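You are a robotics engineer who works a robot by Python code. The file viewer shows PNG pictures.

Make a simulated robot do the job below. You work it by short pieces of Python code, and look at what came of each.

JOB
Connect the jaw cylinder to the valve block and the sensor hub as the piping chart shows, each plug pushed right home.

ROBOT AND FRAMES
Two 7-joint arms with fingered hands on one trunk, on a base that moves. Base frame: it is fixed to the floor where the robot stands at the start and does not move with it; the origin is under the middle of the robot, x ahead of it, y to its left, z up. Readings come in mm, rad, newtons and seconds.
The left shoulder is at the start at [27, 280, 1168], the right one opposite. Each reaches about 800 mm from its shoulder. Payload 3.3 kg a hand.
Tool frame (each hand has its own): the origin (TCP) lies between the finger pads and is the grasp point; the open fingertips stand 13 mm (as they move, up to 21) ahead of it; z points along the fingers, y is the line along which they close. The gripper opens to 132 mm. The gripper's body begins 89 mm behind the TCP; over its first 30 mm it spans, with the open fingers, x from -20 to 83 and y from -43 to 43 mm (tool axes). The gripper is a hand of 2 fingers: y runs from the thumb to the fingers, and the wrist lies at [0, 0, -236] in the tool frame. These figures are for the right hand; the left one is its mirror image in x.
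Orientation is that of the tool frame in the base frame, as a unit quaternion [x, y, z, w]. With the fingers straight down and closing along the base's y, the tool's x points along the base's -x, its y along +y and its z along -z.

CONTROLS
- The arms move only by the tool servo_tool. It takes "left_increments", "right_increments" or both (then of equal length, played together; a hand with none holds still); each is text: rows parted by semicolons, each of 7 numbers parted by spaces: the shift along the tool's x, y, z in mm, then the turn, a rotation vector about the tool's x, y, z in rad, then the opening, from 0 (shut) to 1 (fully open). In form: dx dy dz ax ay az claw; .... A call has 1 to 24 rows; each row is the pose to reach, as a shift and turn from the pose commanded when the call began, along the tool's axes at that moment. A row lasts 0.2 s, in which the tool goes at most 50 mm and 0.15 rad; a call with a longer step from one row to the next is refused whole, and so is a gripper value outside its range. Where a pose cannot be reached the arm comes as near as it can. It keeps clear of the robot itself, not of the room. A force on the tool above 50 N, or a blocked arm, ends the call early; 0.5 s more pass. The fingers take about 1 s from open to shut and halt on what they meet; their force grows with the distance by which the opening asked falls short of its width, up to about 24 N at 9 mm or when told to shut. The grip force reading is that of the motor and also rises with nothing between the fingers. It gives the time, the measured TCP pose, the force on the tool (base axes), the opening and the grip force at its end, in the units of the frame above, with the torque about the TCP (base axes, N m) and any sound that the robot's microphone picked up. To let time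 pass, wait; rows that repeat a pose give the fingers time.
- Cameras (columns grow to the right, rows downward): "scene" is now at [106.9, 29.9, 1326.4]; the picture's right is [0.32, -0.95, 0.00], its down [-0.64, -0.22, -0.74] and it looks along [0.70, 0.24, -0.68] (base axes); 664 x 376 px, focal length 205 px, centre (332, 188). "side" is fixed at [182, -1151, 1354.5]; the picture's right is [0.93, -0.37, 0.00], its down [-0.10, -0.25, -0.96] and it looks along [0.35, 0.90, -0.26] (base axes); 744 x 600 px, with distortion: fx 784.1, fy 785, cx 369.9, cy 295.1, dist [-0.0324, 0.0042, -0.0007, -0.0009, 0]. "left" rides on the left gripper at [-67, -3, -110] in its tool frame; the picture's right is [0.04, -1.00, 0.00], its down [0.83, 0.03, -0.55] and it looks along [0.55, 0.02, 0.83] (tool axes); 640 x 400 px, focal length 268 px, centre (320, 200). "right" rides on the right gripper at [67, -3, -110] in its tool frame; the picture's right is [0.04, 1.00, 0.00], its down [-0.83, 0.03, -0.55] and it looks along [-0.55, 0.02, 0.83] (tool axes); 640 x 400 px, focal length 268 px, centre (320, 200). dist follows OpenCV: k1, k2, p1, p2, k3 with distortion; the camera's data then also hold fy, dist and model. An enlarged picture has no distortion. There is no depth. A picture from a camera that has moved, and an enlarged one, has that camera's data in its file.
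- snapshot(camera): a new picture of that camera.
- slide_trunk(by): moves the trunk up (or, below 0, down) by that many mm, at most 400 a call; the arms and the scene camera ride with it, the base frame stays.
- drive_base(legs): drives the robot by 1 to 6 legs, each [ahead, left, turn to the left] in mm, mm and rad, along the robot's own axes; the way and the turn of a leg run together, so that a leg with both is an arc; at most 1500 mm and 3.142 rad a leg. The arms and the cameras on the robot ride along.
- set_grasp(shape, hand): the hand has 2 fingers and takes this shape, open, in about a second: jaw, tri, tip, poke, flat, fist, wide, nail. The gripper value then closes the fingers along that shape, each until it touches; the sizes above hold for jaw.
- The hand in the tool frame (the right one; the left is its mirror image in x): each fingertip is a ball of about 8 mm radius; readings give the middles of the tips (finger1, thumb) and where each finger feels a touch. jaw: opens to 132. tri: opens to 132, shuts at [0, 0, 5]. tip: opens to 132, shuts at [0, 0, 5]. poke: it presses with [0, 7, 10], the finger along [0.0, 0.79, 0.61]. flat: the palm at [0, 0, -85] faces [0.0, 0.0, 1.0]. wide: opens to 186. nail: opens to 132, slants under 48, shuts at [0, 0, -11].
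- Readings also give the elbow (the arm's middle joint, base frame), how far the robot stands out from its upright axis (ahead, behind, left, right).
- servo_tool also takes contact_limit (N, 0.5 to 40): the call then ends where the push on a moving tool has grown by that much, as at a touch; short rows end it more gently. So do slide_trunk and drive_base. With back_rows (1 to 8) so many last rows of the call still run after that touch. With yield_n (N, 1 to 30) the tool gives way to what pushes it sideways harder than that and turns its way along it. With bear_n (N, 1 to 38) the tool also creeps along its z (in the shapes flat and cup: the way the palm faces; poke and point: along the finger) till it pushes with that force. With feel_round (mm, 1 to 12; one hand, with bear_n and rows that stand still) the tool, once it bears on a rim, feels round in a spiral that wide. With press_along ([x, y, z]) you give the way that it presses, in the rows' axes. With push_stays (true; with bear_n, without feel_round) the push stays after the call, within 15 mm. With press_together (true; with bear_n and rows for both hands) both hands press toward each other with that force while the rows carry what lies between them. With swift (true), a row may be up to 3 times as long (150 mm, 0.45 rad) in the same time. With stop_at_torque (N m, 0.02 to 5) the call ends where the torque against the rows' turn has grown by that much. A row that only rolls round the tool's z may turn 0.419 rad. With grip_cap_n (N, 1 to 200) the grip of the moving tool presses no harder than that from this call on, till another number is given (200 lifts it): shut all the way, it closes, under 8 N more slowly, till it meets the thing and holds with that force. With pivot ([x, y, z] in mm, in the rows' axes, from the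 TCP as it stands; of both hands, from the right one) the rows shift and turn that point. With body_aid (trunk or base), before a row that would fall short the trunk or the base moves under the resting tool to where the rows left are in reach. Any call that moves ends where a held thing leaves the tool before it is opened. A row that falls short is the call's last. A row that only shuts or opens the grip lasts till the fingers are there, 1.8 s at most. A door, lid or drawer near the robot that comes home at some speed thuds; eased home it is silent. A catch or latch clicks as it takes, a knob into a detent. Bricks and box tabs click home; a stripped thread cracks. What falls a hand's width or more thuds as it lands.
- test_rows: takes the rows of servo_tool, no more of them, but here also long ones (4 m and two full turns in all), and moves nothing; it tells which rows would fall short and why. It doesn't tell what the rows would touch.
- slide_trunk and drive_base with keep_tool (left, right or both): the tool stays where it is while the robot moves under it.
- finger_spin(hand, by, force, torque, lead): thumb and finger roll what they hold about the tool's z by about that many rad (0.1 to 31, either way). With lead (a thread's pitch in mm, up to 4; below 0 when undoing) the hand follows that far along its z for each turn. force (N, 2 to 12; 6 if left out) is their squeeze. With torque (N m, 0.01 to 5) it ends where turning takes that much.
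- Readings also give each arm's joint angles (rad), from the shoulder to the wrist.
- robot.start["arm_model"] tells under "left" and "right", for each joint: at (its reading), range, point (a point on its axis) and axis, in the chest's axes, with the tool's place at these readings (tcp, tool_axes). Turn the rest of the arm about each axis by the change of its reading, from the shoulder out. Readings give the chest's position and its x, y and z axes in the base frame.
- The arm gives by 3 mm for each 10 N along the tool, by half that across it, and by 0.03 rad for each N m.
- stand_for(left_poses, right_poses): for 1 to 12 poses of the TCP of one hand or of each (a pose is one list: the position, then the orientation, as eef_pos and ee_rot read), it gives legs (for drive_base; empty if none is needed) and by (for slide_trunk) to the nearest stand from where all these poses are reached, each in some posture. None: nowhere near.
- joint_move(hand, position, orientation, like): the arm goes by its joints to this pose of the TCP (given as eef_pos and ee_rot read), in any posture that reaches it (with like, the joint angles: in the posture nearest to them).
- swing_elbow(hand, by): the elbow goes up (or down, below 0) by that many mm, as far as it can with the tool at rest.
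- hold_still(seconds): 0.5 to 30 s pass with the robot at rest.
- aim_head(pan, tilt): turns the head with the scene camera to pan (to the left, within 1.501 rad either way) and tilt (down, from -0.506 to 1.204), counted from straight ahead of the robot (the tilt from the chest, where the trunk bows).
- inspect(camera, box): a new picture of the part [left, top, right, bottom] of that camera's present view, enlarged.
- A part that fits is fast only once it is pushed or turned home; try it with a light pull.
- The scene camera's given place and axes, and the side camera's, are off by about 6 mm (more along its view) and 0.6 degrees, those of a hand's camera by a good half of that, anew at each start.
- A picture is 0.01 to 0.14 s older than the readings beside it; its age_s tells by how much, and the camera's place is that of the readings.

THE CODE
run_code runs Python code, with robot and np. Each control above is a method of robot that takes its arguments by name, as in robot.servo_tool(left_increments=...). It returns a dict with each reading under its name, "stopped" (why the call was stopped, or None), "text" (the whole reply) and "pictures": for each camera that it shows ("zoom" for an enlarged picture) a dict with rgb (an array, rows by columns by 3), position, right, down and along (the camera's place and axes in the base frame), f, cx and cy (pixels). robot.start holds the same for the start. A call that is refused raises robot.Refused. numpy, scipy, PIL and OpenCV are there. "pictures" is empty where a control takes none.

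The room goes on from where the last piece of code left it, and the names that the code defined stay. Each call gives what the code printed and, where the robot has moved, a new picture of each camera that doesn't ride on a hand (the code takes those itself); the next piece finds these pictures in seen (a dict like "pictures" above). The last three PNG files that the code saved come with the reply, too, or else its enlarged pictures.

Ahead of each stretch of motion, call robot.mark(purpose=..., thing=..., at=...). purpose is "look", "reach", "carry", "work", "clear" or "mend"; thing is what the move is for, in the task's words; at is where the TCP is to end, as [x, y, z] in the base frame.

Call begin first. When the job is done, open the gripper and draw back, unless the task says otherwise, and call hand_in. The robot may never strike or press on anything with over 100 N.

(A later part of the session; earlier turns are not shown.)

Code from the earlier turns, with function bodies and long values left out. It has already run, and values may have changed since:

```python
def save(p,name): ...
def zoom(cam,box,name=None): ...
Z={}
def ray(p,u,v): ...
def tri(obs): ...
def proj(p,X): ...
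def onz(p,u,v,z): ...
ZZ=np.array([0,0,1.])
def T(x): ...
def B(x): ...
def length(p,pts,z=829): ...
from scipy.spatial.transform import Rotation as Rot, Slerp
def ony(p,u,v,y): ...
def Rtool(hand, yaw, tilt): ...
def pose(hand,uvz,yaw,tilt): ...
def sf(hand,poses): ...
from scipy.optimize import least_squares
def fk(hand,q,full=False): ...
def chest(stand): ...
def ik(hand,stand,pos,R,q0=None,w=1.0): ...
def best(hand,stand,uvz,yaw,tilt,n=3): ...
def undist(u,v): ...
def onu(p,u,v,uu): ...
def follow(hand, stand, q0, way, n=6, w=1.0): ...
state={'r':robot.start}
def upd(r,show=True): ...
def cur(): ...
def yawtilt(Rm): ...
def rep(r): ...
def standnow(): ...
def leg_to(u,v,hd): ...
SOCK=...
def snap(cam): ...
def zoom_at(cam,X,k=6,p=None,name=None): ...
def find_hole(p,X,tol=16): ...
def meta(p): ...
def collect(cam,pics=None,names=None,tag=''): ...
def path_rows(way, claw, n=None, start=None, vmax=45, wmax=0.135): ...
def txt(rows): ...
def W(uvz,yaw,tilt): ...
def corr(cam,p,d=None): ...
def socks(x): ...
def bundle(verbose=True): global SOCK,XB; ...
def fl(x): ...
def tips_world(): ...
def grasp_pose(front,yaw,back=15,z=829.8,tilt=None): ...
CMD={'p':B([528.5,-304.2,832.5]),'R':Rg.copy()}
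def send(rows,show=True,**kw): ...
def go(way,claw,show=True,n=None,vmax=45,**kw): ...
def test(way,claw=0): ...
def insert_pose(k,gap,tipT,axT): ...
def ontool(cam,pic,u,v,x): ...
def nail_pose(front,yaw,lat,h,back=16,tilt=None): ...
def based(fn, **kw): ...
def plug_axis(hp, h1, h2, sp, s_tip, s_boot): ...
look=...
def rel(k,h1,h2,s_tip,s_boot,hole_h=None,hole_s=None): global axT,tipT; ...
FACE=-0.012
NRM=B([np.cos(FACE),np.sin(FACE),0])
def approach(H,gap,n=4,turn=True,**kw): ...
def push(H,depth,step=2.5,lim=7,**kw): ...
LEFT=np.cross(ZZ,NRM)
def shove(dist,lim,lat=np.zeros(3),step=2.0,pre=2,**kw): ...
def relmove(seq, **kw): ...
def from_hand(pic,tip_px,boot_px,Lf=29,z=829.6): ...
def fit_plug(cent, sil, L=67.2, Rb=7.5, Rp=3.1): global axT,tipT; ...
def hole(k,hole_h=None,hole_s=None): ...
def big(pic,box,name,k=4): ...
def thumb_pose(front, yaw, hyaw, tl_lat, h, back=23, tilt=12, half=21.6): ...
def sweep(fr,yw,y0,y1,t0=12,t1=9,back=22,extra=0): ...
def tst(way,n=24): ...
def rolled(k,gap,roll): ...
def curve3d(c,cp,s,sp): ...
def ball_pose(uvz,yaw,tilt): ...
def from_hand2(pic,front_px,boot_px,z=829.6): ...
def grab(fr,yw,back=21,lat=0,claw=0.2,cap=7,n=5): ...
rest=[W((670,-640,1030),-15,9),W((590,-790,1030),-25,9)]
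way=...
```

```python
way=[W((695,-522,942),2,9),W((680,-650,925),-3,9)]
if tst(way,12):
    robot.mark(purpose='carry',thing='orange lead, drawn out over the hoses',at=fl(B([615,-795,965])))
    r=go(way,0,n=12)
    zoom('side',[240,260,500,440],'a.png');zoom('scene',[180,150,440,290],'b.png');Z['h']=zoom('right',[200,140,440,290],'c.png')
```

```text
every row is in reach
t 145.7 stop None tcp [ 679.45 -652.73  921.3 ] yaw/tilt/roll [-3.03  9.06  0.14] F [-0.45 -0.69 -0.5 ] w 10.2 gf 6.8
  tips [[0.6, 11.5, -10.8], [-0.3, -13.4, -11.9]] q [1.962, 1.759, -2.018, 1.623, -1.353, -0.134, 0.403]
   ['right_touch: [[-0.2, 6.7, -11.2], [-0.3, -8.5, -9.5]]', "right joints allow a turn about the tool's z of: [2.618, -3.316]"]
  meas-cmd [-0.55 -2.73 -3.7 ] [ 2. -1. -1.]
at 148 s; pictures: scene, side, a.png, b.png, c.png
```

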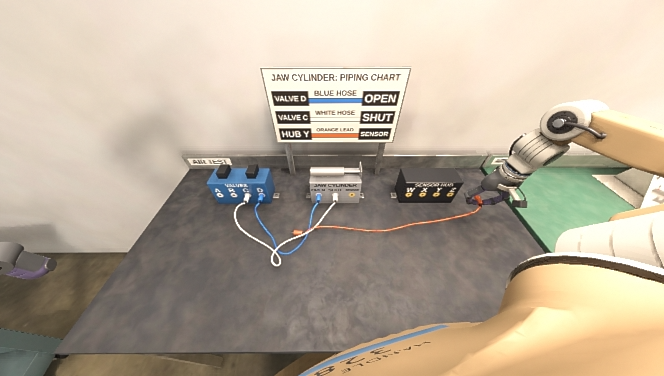

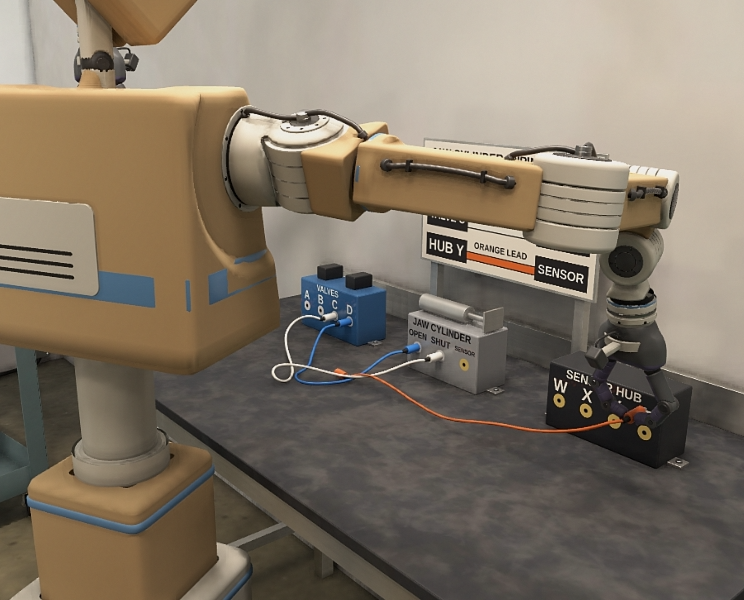

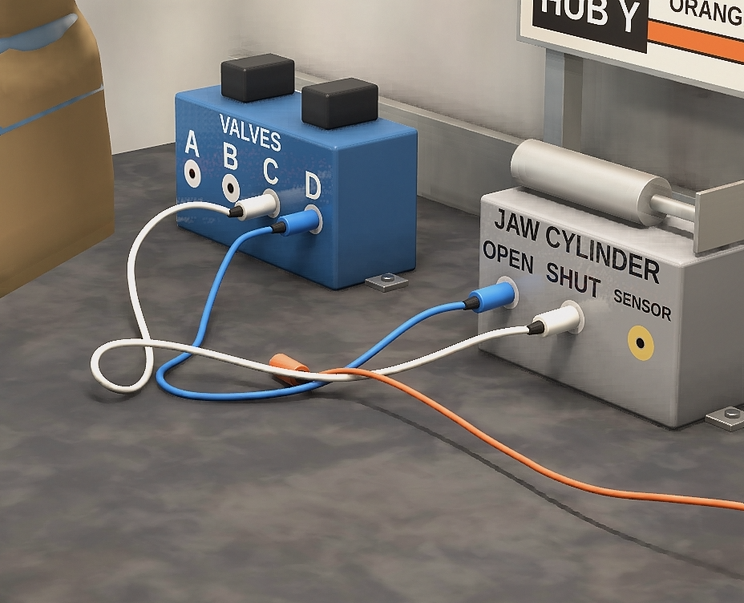

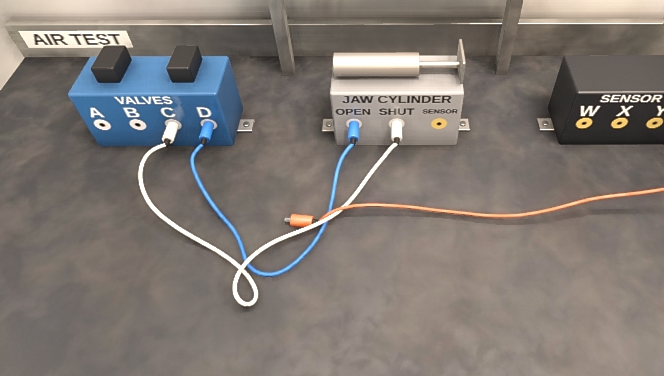

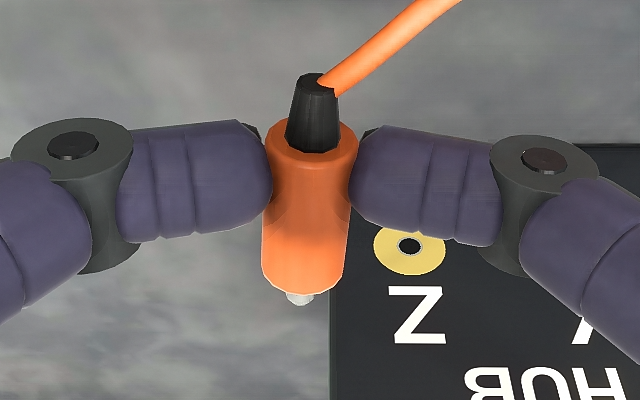

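```python
ok=False
for way in ([W((648,-725,975),-20,9),W((590,-805,1005),-32,9)],[W((648,-725,960),-20,9),W((590,-805,985),-32,9)],[W((648,-725,940),-15,9),W((595,-805,960),-25,9)]):
    if tst(way,12) and tst(way+[W((680,-640,895),-5,8),W((725,-572,860),0,6)],24): ok=True;break
if ok:
    print(T(way[-1][0]))
    robot.mark(purpose='carry',thing='orange lead, drawn out over the hoses',at=fl(way[-1][0]))
    r=go(way,0,n=12)
    zoom('side',[240,260,560,480],'a.png');zoom('scene',[180,150,480,300],'b.png');Z['h']=zoom('right',[200,140,440,290],'c.png')
```

```text
every row is in reach
every row is in reach
[ 590. -805. 1005.]
t 155.1 stop None tcp [ 590.71 -809.43  998.7 ] yaw/tilt/roll [-32.09   8.75   0.22] F [-0.44 -0.06  0.1 ] w 11.0 gf 2.9
  tips [[0.0, 12.6, -11.9], [0.0, -14.2, -12.1]] q [1.068, 2.089, -1.316, 1.475, -1.253, 0.192, 0.522]
   ['right_touch: [[0.6, 6.1, -7.8], [0.4, -8.4, -10.5]]', "right joints allow a turn about the tool's z of: [2.443, -4.712]"]
  meas-cmd [ 0.71 -4.43 -6.3 ] [ 5.  2. -1.]
at 155 s; pictures: scene, side, a.png, b.png, c.png
```

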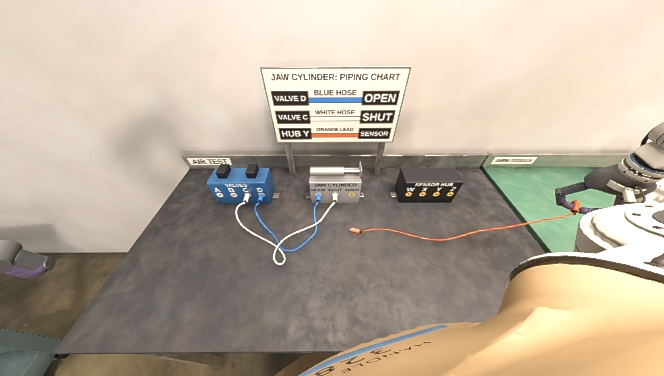

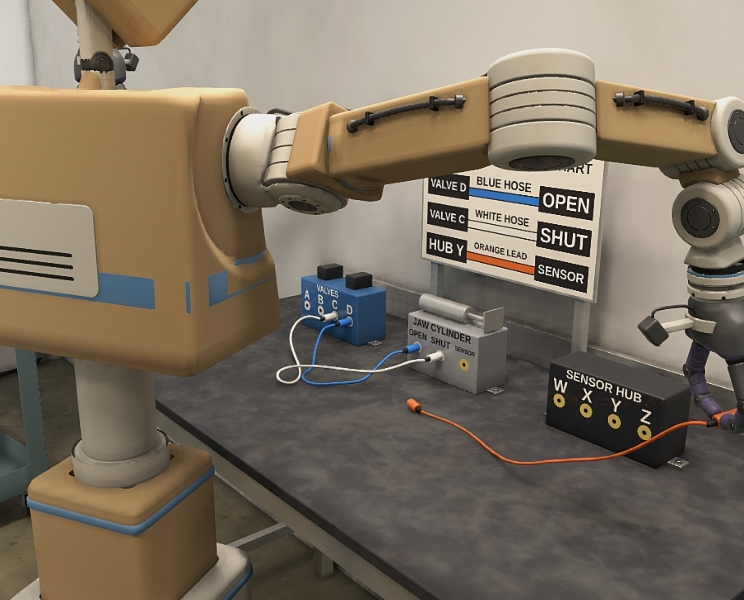

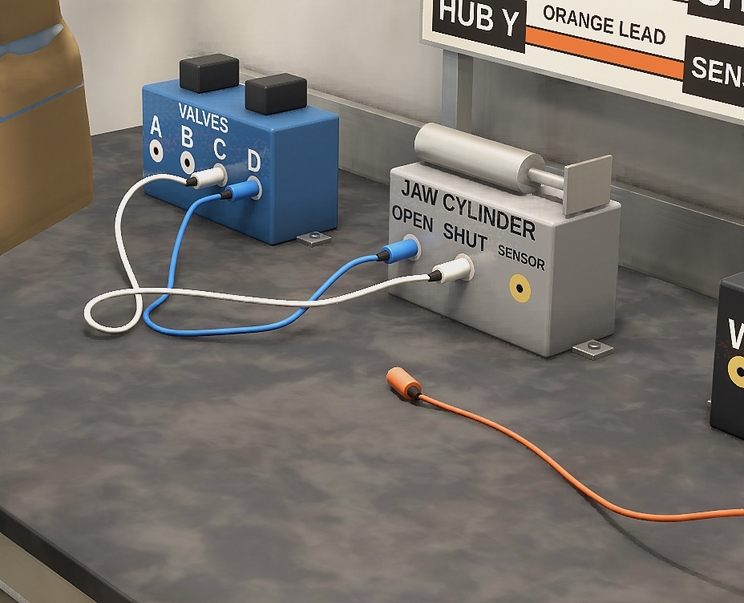

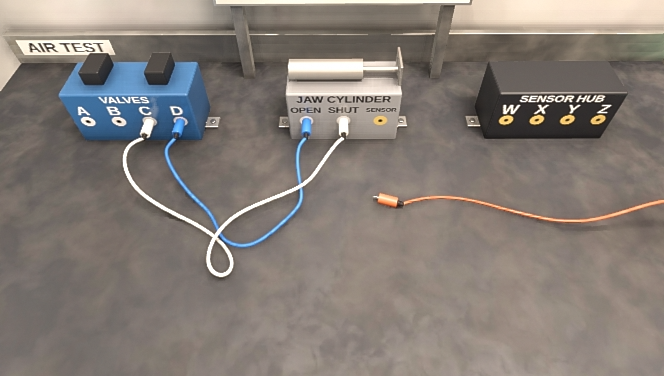

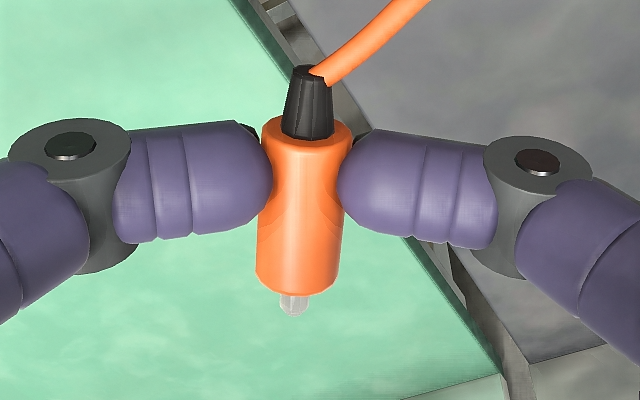

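```python
tipT=np.array([-28.5,-3.0,-15.0]);axT=np.array([-0.99,-0.03,-0.12]);axT/=np.linalg.norm(axT)
Ri=Rtool('right',FACE+np.radians(1.5),np.radians(2));pi=SOCK['Y']-22*NRM-Ri@tipT
off=np.array([0,0,0.])
way=[W((640,-715,945),-14,6),(pi-22*NRM-22*LEFT+14*ZZ,Ri),(pi,Ri)]
CMD['p']=cur()[0]+B([0,1,1.5])
if tst(way,16):
    robot.mark(purpose='carry',thing='orange lead plug to HUB Y',at=fl(pi))
    r=go(way,0,n=16)
    hp,sp=look('Y',2.4);Z['sc']=zoom_at('scene',cur()[0],6,name='c.png')
```

```text
every row is in reach
t 158.6 stop None tcp [ 713.81 -570.72  857.6 ] yaw/tilt/roll [0.61 2.24 0.2 ] F [ 0.09 -0.98  0.1 ] w 10.6 gf 2.7
  tips [[0.0, 12.6, -11.9], [0.4, -14.0, -12.3]] q [0.965, 1.349, -1.216, 1.377, -1.262, -0.091, 0.466]
   ['right_touch: [[-0.5, 5.2, -4.6], [0.1, -8.6, -4.6]]', "right joints allow a turn about the tool's z of: [2.618, -3.491]"]
  meas-cmd [-0.38  0.79  1.48] [ 4. -4. -4.]
right pred tip [317.79 272.99] pred boot [343.57 -74.53] pred hole [310.11 336.26] found [296.   343.98]
side pred tip [421.9  259.63] pred boot [195.61 413.73] pred hole [494.85 236.27] found None
at 159 s; pictures: scene, side, a.png, b.png, c.png
```

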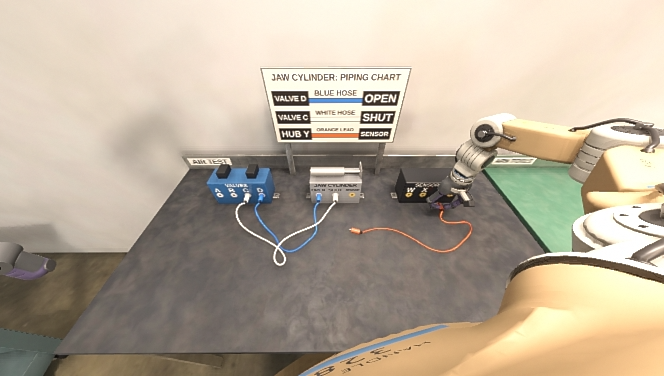

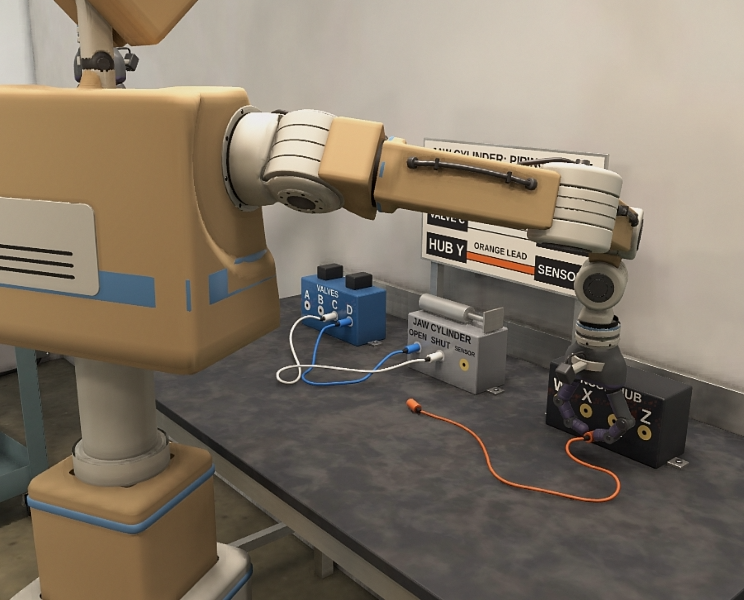

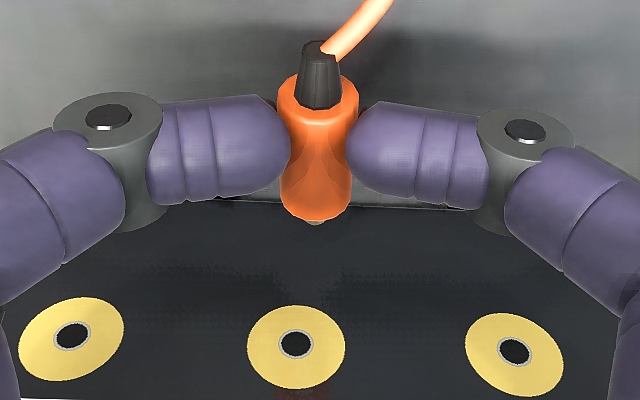

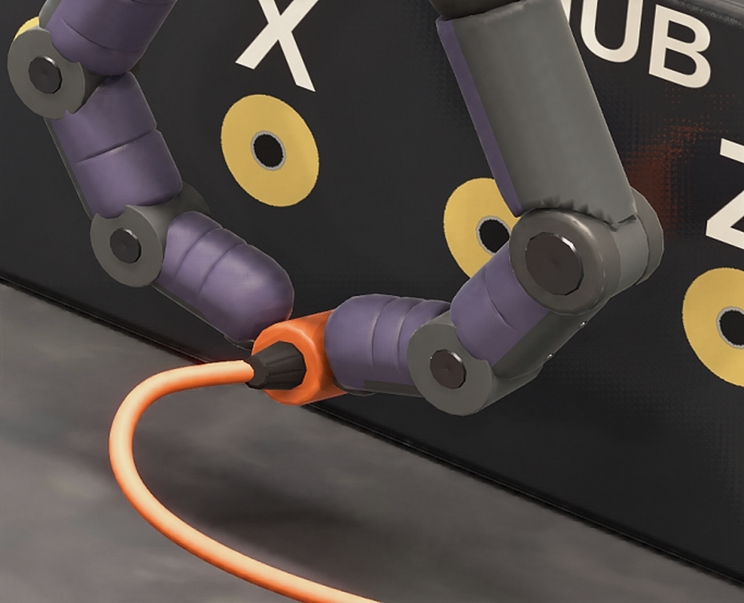

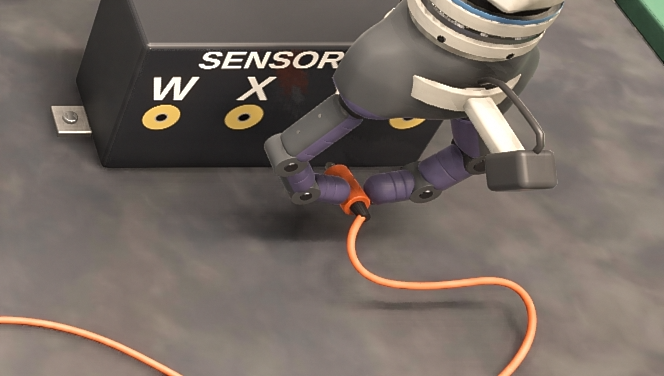

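```python
big(Z['sp'],(220,290,400,420),'a.png',4);big(Z['hp'],(250,30,390,240),'b.png',4);big(Z['sc'],(300,145,410,235),'c.png',6)
print(find_hole(Z['sp'],SOCK['X'],8),proj(corr('side',Z['sp']),SOCK['X']))
```

```text
[268.25 150.73] [268.36 150.7 ]
at 159 s; pictures: a.png, b.png, c.png
```

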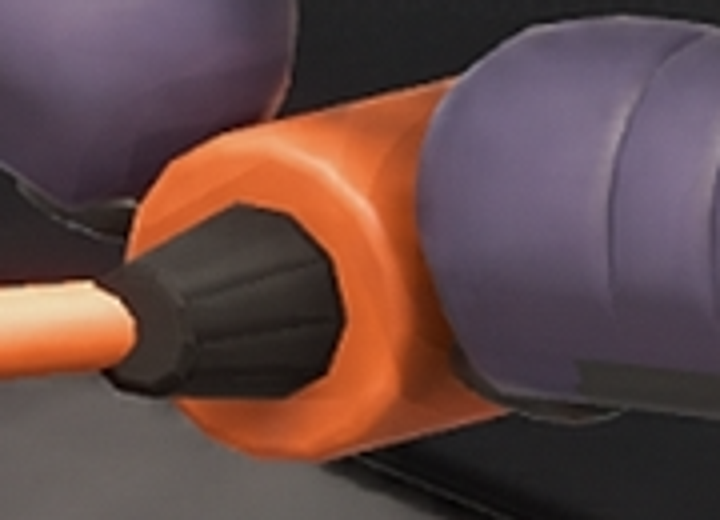

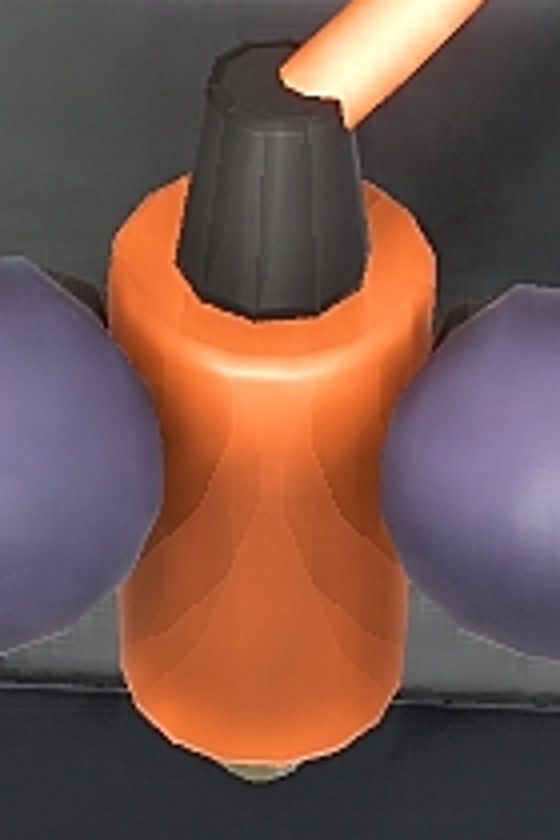

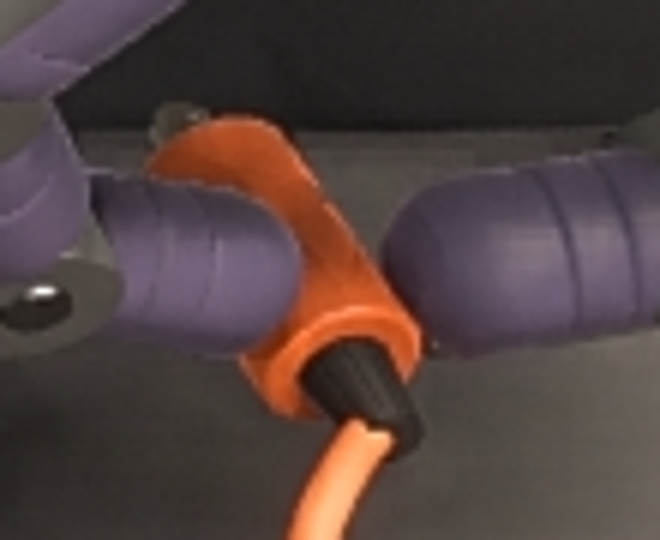

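```python
hp,sp=Z['hp'],Z['sp']
tipT=np.array([-28,-2.0,-6.0]);axT=np.array([-1,0,0.0])
fit_plug([('side',sp,0,(255.75,372.5),0.3),('side',sp,10,(286.3,365),0.4),('right',hp,0,(320,51),(0.3,0.8)),('right',hp,47,(315,215),(0.3,1.0))],
 [('side',sp,q,'b') for q in[(282.5,321.5),(332.5,309.25),(301.25,404.75),(343.75,393.5)]]+
 [('right',hp,q,'b') for q in[(277,105),(280,192.5),(358.75,105),(351,195)]],L=47)
H=hole('Y')
p,Rm=cur();X=p+Rm@tipT;a=Rm@axT;c=corr('scene',Z['sc']);h=corr('right',hp)
print('scene tip',proj(c,X),'boot',proj(c,X-47*a),'X',proj(c,SOCK['X']),find_hole(Z['sc'],SOCK['X'],8))
print('rim',proj(h,X-9.3*a+7.2*ZZ),'tip',proj(h,X),proj(h,X-3*a+3.1*ZZ))
```

```text
tip [ 736.34 -574.46  860.81] yaw 0.6 pitch -8.6 R 7.34 res [ 1.8 -0.5  1.8 -0.6  0.6 -5.5 -0.1 -1.4  0.6  0.3  0.3  0.5  0.2 -0.7 -1.1 -0.3 -0.5]
tipT [-22.6   -3.97  -2.34] axT [-0.98 -0.    0.19]
hole [ 758.94 -577.48  874.74] resid in hand [  0.   -13.01] hole-tip (along,left,up) [22.64 -2.75 13.92]
scene tip [336.64 166.13] boot [373.28 221.44] X [243.33 118.75] [243.92 117.48]
rim [315.3 203.8] tip [314.89 208.59] [314.95 209.75]
at 159 s; pictures: none, as the robot has not moved
```

```python
def tie(pic,names,px=None):
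    h=corr('right',pic);obs=[(k,find_hole(pic,SOCK[k],10) if px is None or k not in px else np.array(px[k],float)) for k in names];obs=[o for o in obs if o[1] is not None]
    def f(x):
        q=dict(h);q['position']=h['position']+x[:3];Rr=Rot.from_rotvec(x[3:]*1e-3).as_matrix()
        for k in('right','down','along'):q[k]=Rr@h[k]
        return np.r_[np.concatenate([(proj(q,SOCK[k])-c)/0.7 for k,c in obs]),x[:3]/2.5,x[3:]/4]
    s=least_squares(f,np.zeros(6));x=s.x;print('tie',[o[0] for o in obs],T(x[:3]),x[3:],s.fun[:2*len(obs)].round(1))
    q=dict(pic);q['position']=np.array(pic['position'])+x[:3];Rr=Rot.from_rotvec(x[3:]*1e-3).as_matrix()
    for k in('right','down','along'):q[k]=Rr@np.array(pic[k])
    return q,x[:3]
hp2,dsh=tie(hp,['X','Y','Z'])
fit_plug([('side',sp,0,(255.75,372.5),0.3),('side',sp,10,(286.3,365),0.4),('right',hp2,0,(320,51),(0.3,0.8)),('right',hp2,47,(315,217),(0.3,1.5))],
 [('side',sp,q,'b') for q in[(282.5,321.5),(332.5,309.25),(301.25,404.75),(343.75,393.5)]]+
 [('right',hp2,q,'b') for q in[(277,105),(280,192.5),(358.75,105),(351,195)]],L=47)
p,Rm=cur();X=p+Rm@tipT;a=Rm@axT;h=corr('right',hp2);e=SOCK['Y']-X;print('hole-tip',np.array([e@NRM,e@LEFT,e[2]]))
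print('scene tip',proj(c,X),'boot',proj(c,X-47*a))
print('rim',proj(h,X-9.3*a+7.2*ZZ),'tip',proj(h,X),proj(h,X-3*a+3.1*ZZ))
```

```text
tie ['X', 'Y', 'Z'] [-3.21  2.91  0.34] [-0.18  0.61  1.15] [ 0.1 -0.1  0.2 -0.  -0.2  0. ]
tip [ 739.65 -571.26  858.24] yaw 1.0 pitch -9.0 R 7.43 res [-0.3 -0.  -0.1 -0.2 -0.4  0.3 -0.1  0.7  0.2  0.1  0.1 -0.  -0.1 -0.  -0.2 -0.1 -0.2]
tipT [-25.84  -0.81   0.37] axT [-0.98  0.01  0.19]
hole-tip [24.57 -2.82 13.87]
scene tip [327.59 164.74] boot [364.26 219.21]
rim [315.  218.8] tip [314.87 221.88] [314.85 223.5 ]
at 159 s; pictures: none, as the robot has not moved
```

```python
p=T(CMD['p']);print(p)
robot.mark(purpose='mend',thing='orange lead plug, slipped in the fingers',at=fl(B([p[0]-4,p[1]-2,817])))
r=go([W((p[0]-3,p[1]-2,830),0,7),W((p[0]-4,p[1]-2,818),0,9)],0,n=7,contact_limit=8)
r=send([[0,0,0,0,0,0,0]]*4,bear_n=5,grip_cap_n=7)
Z['h']=zoom('right',[200,140,440,290],'a.png');Z['s']=zoom_at('side',cur()[0]+10*ZZ,8,name='b.png')
```

```text
[ 714.18 -571.51  856.12]
t 160.9 stop None tcp [ 709.31 -572.78  822.8 ] yaw/tilt/roll [-0.25  9.22  0.24] F [ 0.16 -0.16  3.6 ] w 10.8 gf 6.3
  tips [[0.0, 12.6, -11.9], [0.4, -14.0, -12.3]] q [0.798, 1.41, -1.26, 1.518, -0.958, -0.173, 0.543]
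   ['right_touch: [[-1.7, 6.3, -5.7], [0.5, -8.1, -7.1]]', "right joints allow a turn about the tool's z of: [2.443, -3.491]"]
  meas-cmd [-0.88  0.72  4.8 ] [ 4. -4. -4.]
t 161.9 stop None tcp [ 709.24 -572.66  822.8 ] yaw/tilt/roll [-0.37  9.2   0.14] F [ 0.6  -0.73  5.2 ] w 10.4 gf 6.9
  tips [[0.0, 12.6, -11.9], [0.4, -14.0, -12.3]] q [0.796, 1.41, -1.26, 1.52, -0.958, -0.175, 0.543]
   ['right_mean force: [0.69, -1.06, 4.69]', 'right_touch: [[-0.7, 6.1, -5.4], [-0.7, -8.2, -6.8]]', "right joints allow a turn about the tool's z of: [2.443, -3.491]"]
  meas-cmd [0. 0. 0.] [0. 0. 0.]
at 162 s; pictures: scene, side, a.png, b.png
```

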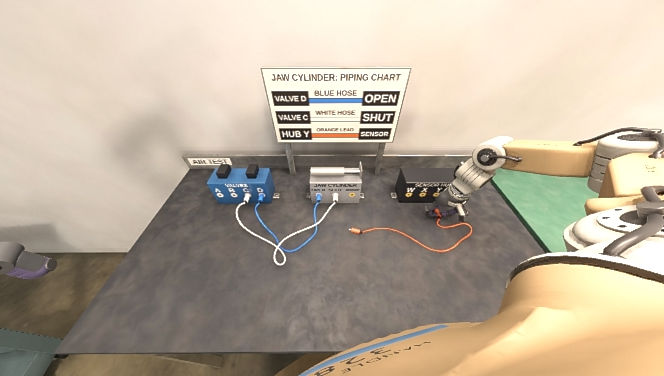

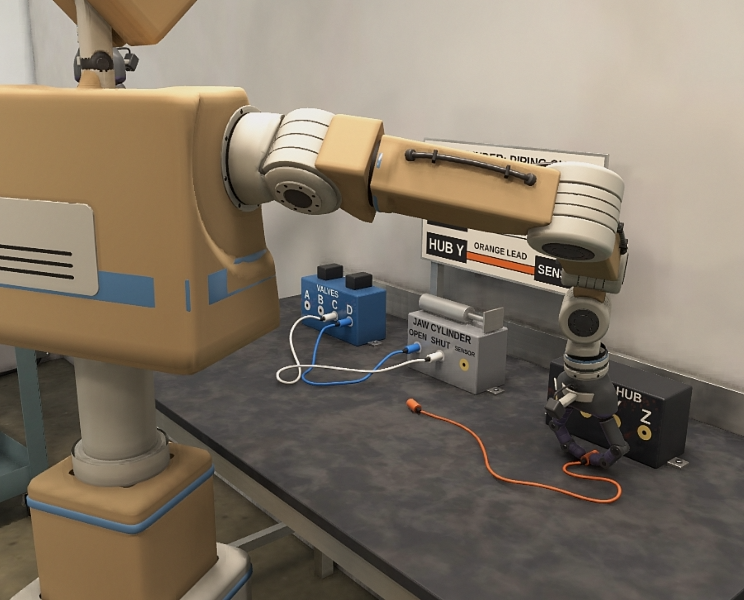

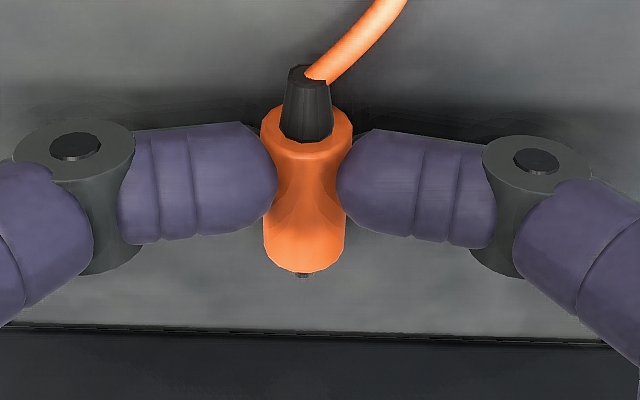

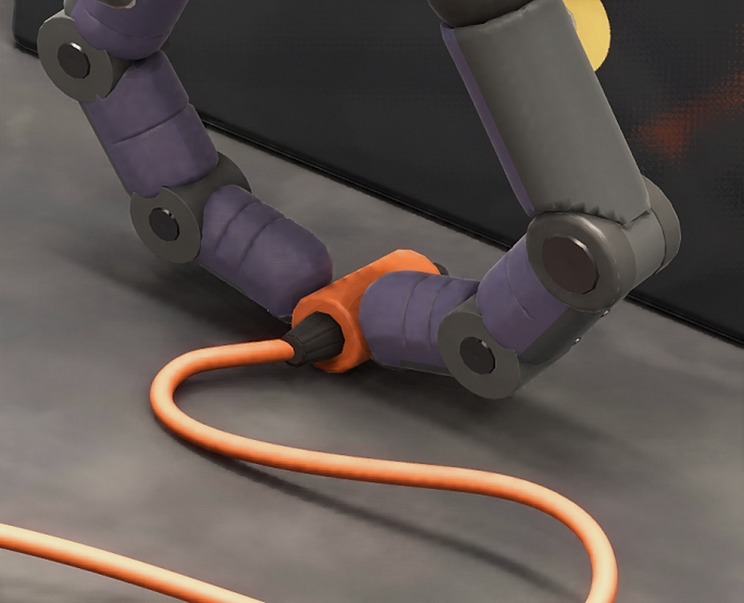

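```python
r=relmove([(0,0,1,0.15),(-1,0,0,0.17),(-2.5,0,-3,0.17)])
r=send([[0,0,0,0,0,0,0.17]]*3+[[0,0,0,0,0,0,0]]*3,bear_n=5,grip_cap_n=7)
Z['h']=zoom('right',[200,140,440,290],'a.png');Z['s']=zoom_at('side',cur()[0]+10*ZZ,8,name='b.png')
```

```text
t 162.9 stop None tcp [ 707.16 -572.9   817.2 ] yaw/tilt/roll [-0.15  9.07  0.03] F [ 1.23 -0.73  3.4 ] w 20.8 gf 0.1
  tips [[-0.1, 17.8, -10.6], [0.1, -19.9, -11.8]] q [0.785, 1.407, -1.265, 1.522, -0.944, -0.178, 0.545]
   ['right_touch: [[4.2, 13.0, -3.7], [5.3, -13.7, -3.4]]', "right joints allow a turn about the tool's z of: [2.443, -3.491]"]
  meas-cmd [ 0.41 -0.27 -2.6 ] [-2.  2.  4.]
t 164.6 stop None tcp [ 707.53 -573.34  816.5 ] yaw/tilt/roll [-0.14  8.97  0.16] F [-0.16 -0.79  2.2 ] w 13.1 gf 6.2
  tips [[0.3, 11.5, -13.5], [0.6, -15.6, -13.0]] q [0.782, 1.405, -1.267, 1.518, -0.939, -0.175, 0.543]
   ['right_mean force: [0.74, 0.2, 4.03]', 'right_touch: [[0.0, 7.5, -12.0], [1.0, -8.8, -12.6]]', "right joints allow a turn about the tool's z of: [2.443, -3.491]"]
  meas-cmd [0. 0. 0.] [0. 0. 0.]
at 165 s; pictures: scene, side, a.png, b.png
```

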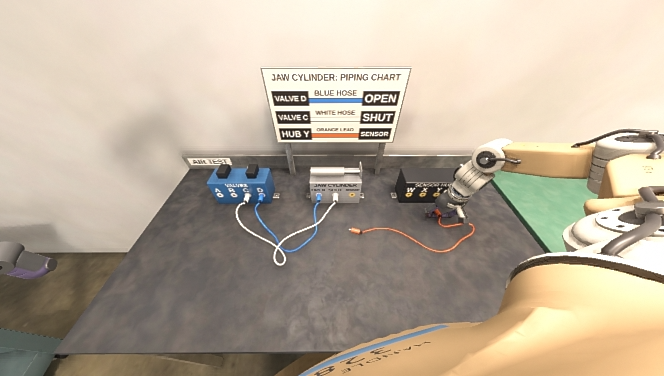

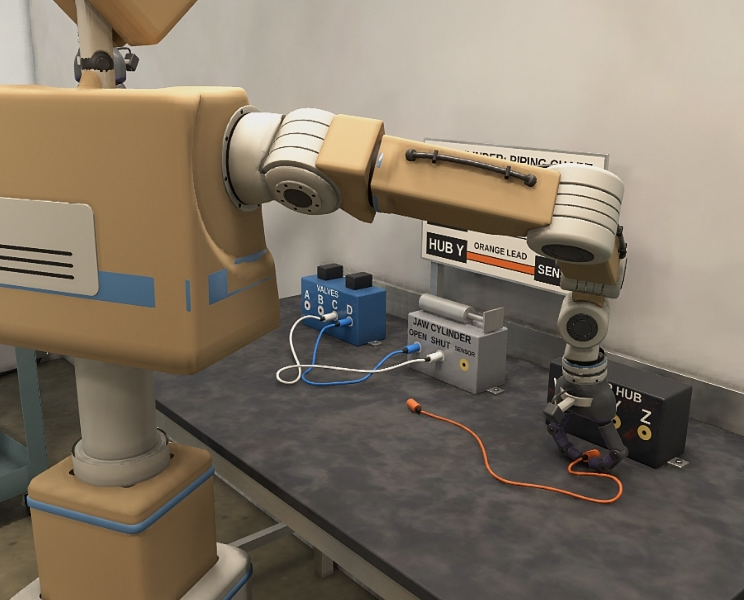

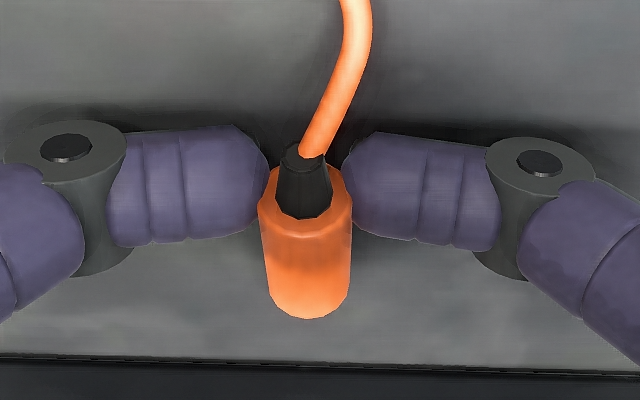

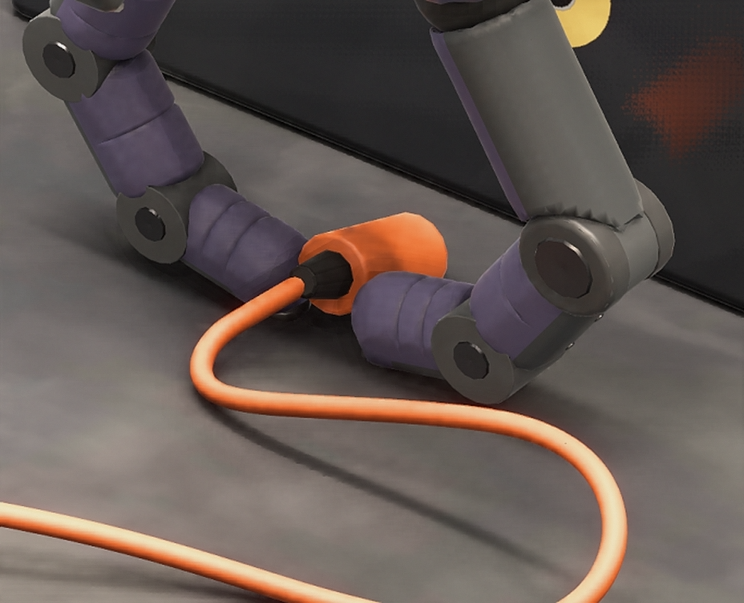

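```python
hq=dict(Z['h']);hq['position']=np.array(hq['position'])+dsh;sq=Z['s']
tipT=np.array([-35,-1.0,-6.0]);axT=np.array([-0.95,0,0.3])
fit_plug([('side',sq,0,(305,281),0.4),('side',sq,10,(330,272),0.5),('right',hq,0,(304,155),(0.3,1.2))],
 [('side',sq,q,'b') for q in[(335,231),(405,213.5)]]+[('right',hq,q,'b') for q in[(258,215),(267.5,283),(351.5,212),(349.5,283)]],L=47)
p,Rm=cur();X=p+Rm@tipT;a=Rm@axT;h=corr('right',hq)
print('rim',proj(h,X-9.3*a+7.2*ZZ),'boot',T(X-47*a),'back',T(X-37*a),'front',T(X-9*a))
tw=tips_world();print('balls',[T(t+dsh) for t in tw],[proj(corr('side',sq),t+dsh) for t in tw])
big(sq,(220,190,480,370),'a.png',3);zoom_at('scene',cur()[0],6,name='b.png')
```

```text
tip [ 736.64 -571.66  827.46] yaw 2.5 pitch -11.0 R 7.42 res [-0.6  0.5  1.   1.  -0.8  0.5 -0.6 -0.  -0.2  0.6 -0.7  0.8 -0.3]
tipT [-30.46   1.79  -6.28] axT [-0.94  0.04  0.34]
rim [308.   313.72] boot [ 690.55 -573.63  836.44] back [ 700.36 -573.21  834.53] front [ 727.82 -572.04  829.18]
balls [array([ 701.94, -558.97,  830.16]), array([ 701.66, -586.06,  829.54])] [array([269.66, 265.88]), array([395.91, 323.66])]
at 165 s; pictures: a.png, b.png
```

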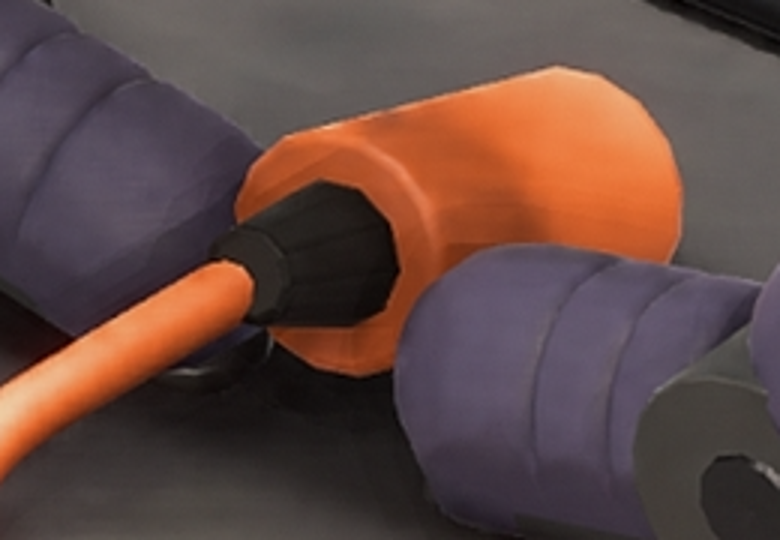

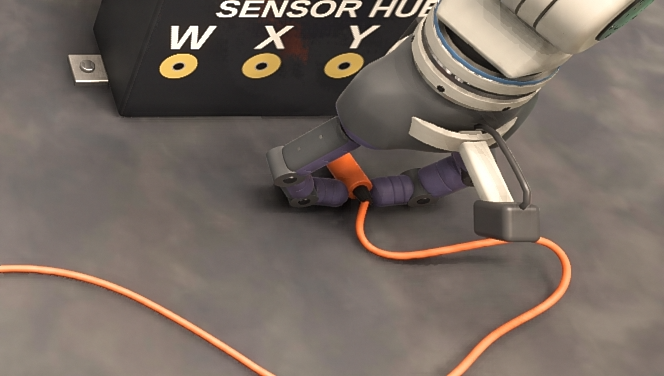

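```python
r=relmove([(0,0,0.5,0.15),(3,0,1.5,0.17),(7,0,1.5,0.17),(7,0,1.5,0.17)])
Z['h']=zoom('right',[200,140,440,290],'a.png');Z['s']=zoom_at('side',cur()[0]+10*ZZ,8,name='b.png')
tw=tips_world();print('balls',[T(t+dsh) for t in tw],[proj(corr('side',Z['s']),t+dsh) for t in tw])
```

```text
t 166.3 stop None tcp [ 714.62 -572.37  817.6 ] yaw/tilt/roll [-0.14  8.97  0.16] F [-0.53  0.6   1.  ] w 21.9 gf 0.0
  tips [[-0.5, 18.2, -12.1], [0.1, -19.3, -12.4]] q [0.798, 1.388, -1.258, 1.482, -0.958, -0.168, 0.524]
   ['right_touch: [-, [4.6, -14.7, -3.4]]', "right joints allow a turn about the tool's z of: [2.443, -3.491]"]
  meas-cmd [ 0.09  1.06 -0.4 ] [0. 0. 0.]
balls [array([ 710.06, -551.29,  830.02]), array([ 709.33, -588.79,  830.12])] [array([244.74, 254.7 ]), array([417.95, 329.46])]
at 166 s; pictures: scene, side, a.png, b.png
```

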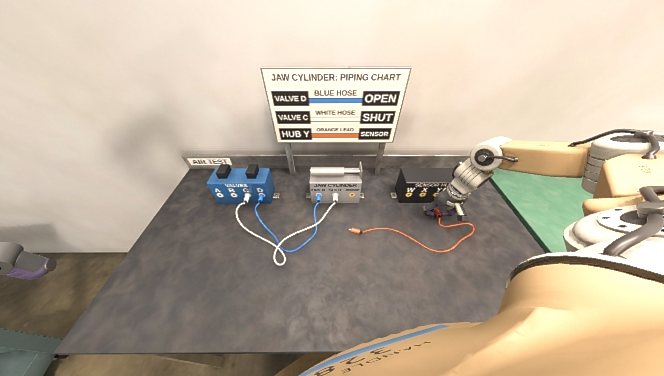

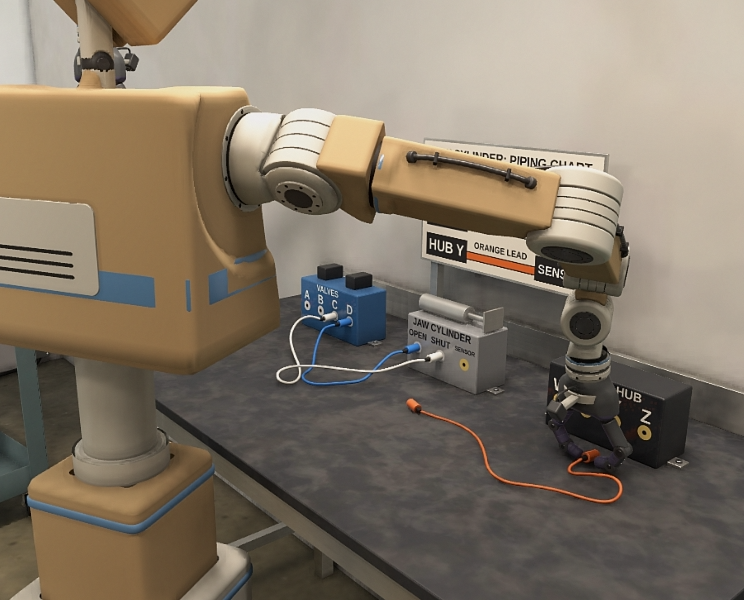

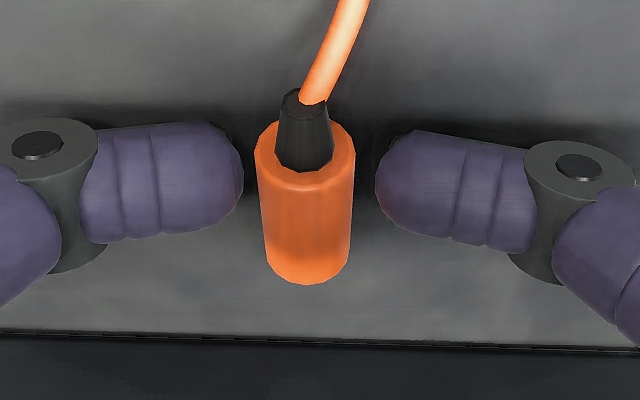

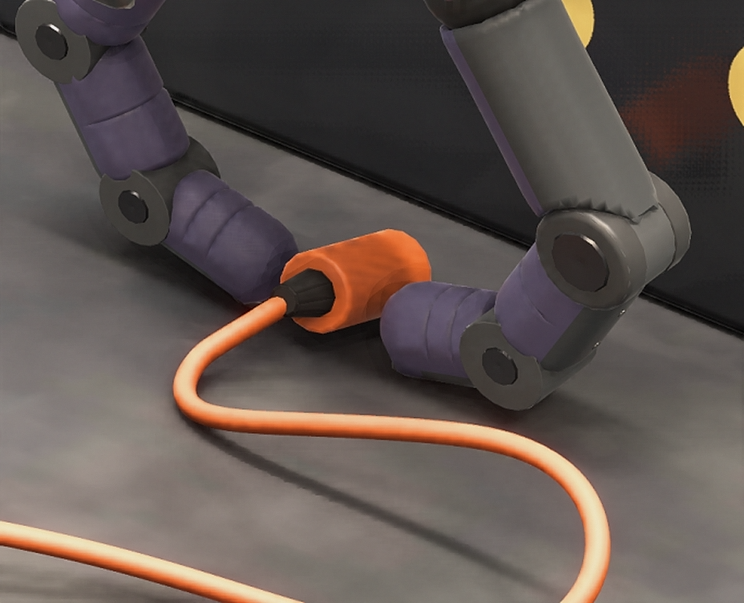

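```python
hq=dict(Z['h']);hq['position']=np.array(hq['position'])+dsh;sq=Z['s']
tipT=np.array([-26,-1.0,-6.0])
fit_plug([('side',sq,0,(289,299),0.4),('side',sq,10,(313,291),0.5),('right',hq,0,(303,101),(0.3,1.2))],
 [('side',sq,q,'b') for q in[(315,250),(385,230),(335,331),(378,319)]]+[('right',hq,q,'b') for q in[(255,165),(265.5,248),(356,165),(349.5,250)]],L=47)
p,Rm=cur();X=p+Rm@tipT;a=Rm@axT;bm=np.mean(tips_world(),0)+dsh;s_=(bm-X)@a;ax_pt=X+s_*a
print('behind front',-s_-9,'axis-ball',T(ax_pt-bm))
dz=float(np.clip(T(ax_pt-bm)[2]-1.2,0,3));dl=float(T(ax_pt-bm)[1]);da=float(np.clip(-s_-9-20.5,-3,3));print(da,dl,dz)
r=relmove([(da,dl,dz,0.17),(da,dl,dz,0),(da,dl,dz,0),(da,dl,dz,0),(da,dl,dz,0)],grip_cap_n=7)
Z['h']=zoom('right',[200,140,440,290],'a.png');Z['s']=zoom_at('side',cur()[0]+10*ZZ,8,name='b.png')
```

```text
tip [ 738.15 -571.    826.97] yaw 2.0 pitch -10.1 R 7.50 res [-1.   0.6  1.3  0.4  0.3  0.7 -2.  -0.2 -0.8 -0.7  1.   0.6  1.7  0.4 -0. ]
tipT [-24.7    1.45  -5.58] axT [-0.94  0.04  0.33]
behind front 19.509406603500427 axis-ball [ 0.4  -1.94  1.89]
-0.9905933964995732 -1.936941188162041 0.6861752043079605
t 167.7 stop None tcp [ 714.22 -575.72  817.2 ] yaw/tilt/roll [-0.15  9.07  0.03] F [-0.22  0.29  0.  ] w 10.5 gf 2.9
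  tips [[0.7, 11.9, -10.2], [0.4, -14.5, -11.6]] q [0.796, 1.393, -1.26, 1.485, -0.955, -0.166, 0.524]
   ['right_mean force: [-0.1, -0.02, 0.71]', 'right_touch: [[-1.0, 6.6, -12.3], [0.1, -7.9, -11.5]]', "right joints allow a turn about the tool's z of: [2.443, -3.491]"]
  meas-cmd [ 0.71 -0.37 -1.49] [-2. -2. -0.]
at 168 s; pictures: scene, side, a.png, b.png
```

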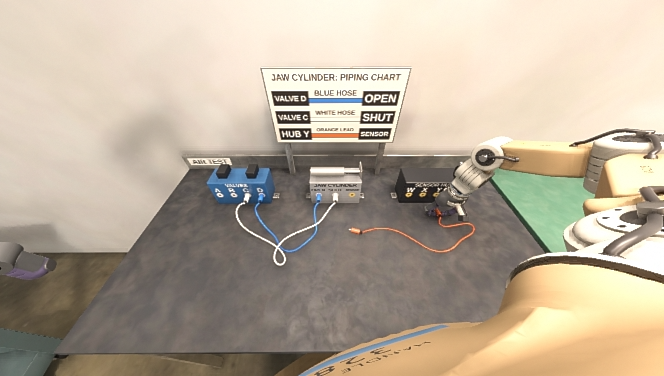

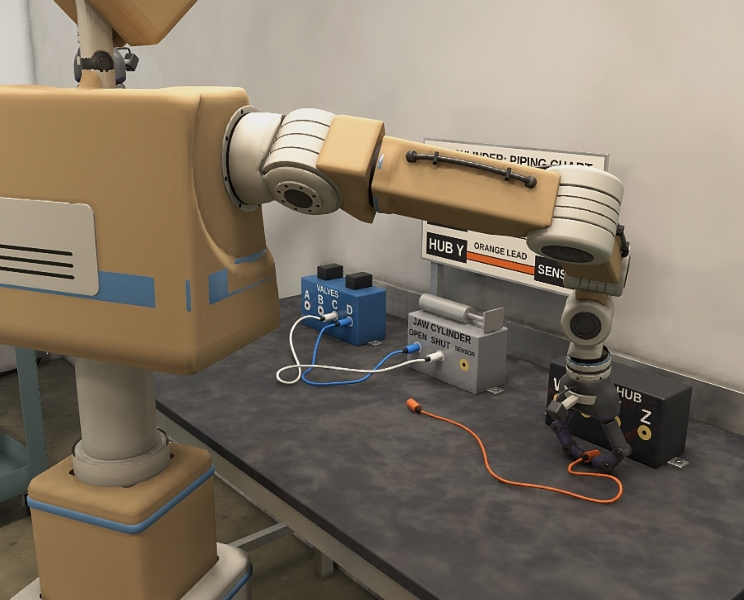

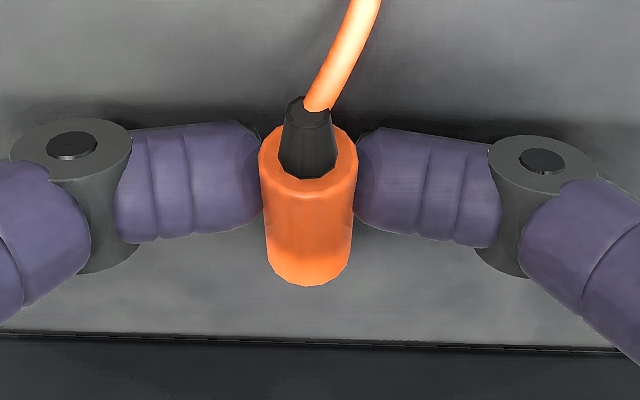

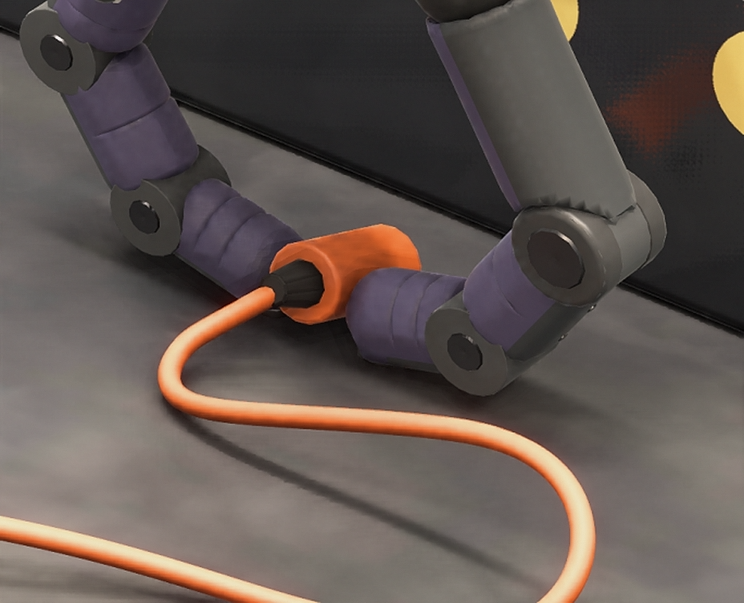

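```python
tipT=np.array([-25.5,2.2,-5.0]);axT=np.array([-0.95,0.03,0.31]);axT/=np.linalg.norm(axT)
pi,Ri=insert_pose('Y',10,tipT,axT);print(T(pi),yawtilt(Ri))
off=CMD['p']-cur()[0]
way=[W(T(CMD['p'])+[1,0,22],-0.5,12),(pi+off,Ri)]
if tst(way,9):
    robot.mark(purpose='carry',thing='orange lead plug to HUB Y',at=fl(pi))
    r=go(way,0,n=9)
    hp,sp=look('Y',2.4);Z['sc']=zoom_at('scene',cur()[0],6,name='c.png')
```

```text
[ 731.42 -575.47  859.44] [-2.41 18.07  0.14]
every row is in reach
t 169.9 stop None tcp [ 729.63 -575.14  860.  ] yaw/tilt/roll [-2.55 18.25  0.08] F [-0.79 -0.47  0.5 ] w 11.1 gf 2.7
  tips [[0.7, 11.9, -10.2], [0.4, -14.5, -11.6]] q [0.787, 1.524, -1.23, 1.698, -0.864, -0.283, 0.63]
   ['right_touch: [[-0.8, 6.9, -12.5], [-0.2, -8.2, -11.9]]', "right joints allow a turn about the tool's z of: [2.269, -3.491]"]
  meas-cmd [-1.08 -0.03 -0.93] [-1. -3. -2.]
right pred tip [321.92 250.99] pred boot [325.89 -22.22] pred hole [320.47 275.73] found [313.22 284.62]
side pred tip [416.66 273.05] pred boot [196.74 374.16] pred hole [454.66 259.7 ] found [454.42 259.77]
at 170 s; pictures: scene, side, a.png, b.png, c.png
```

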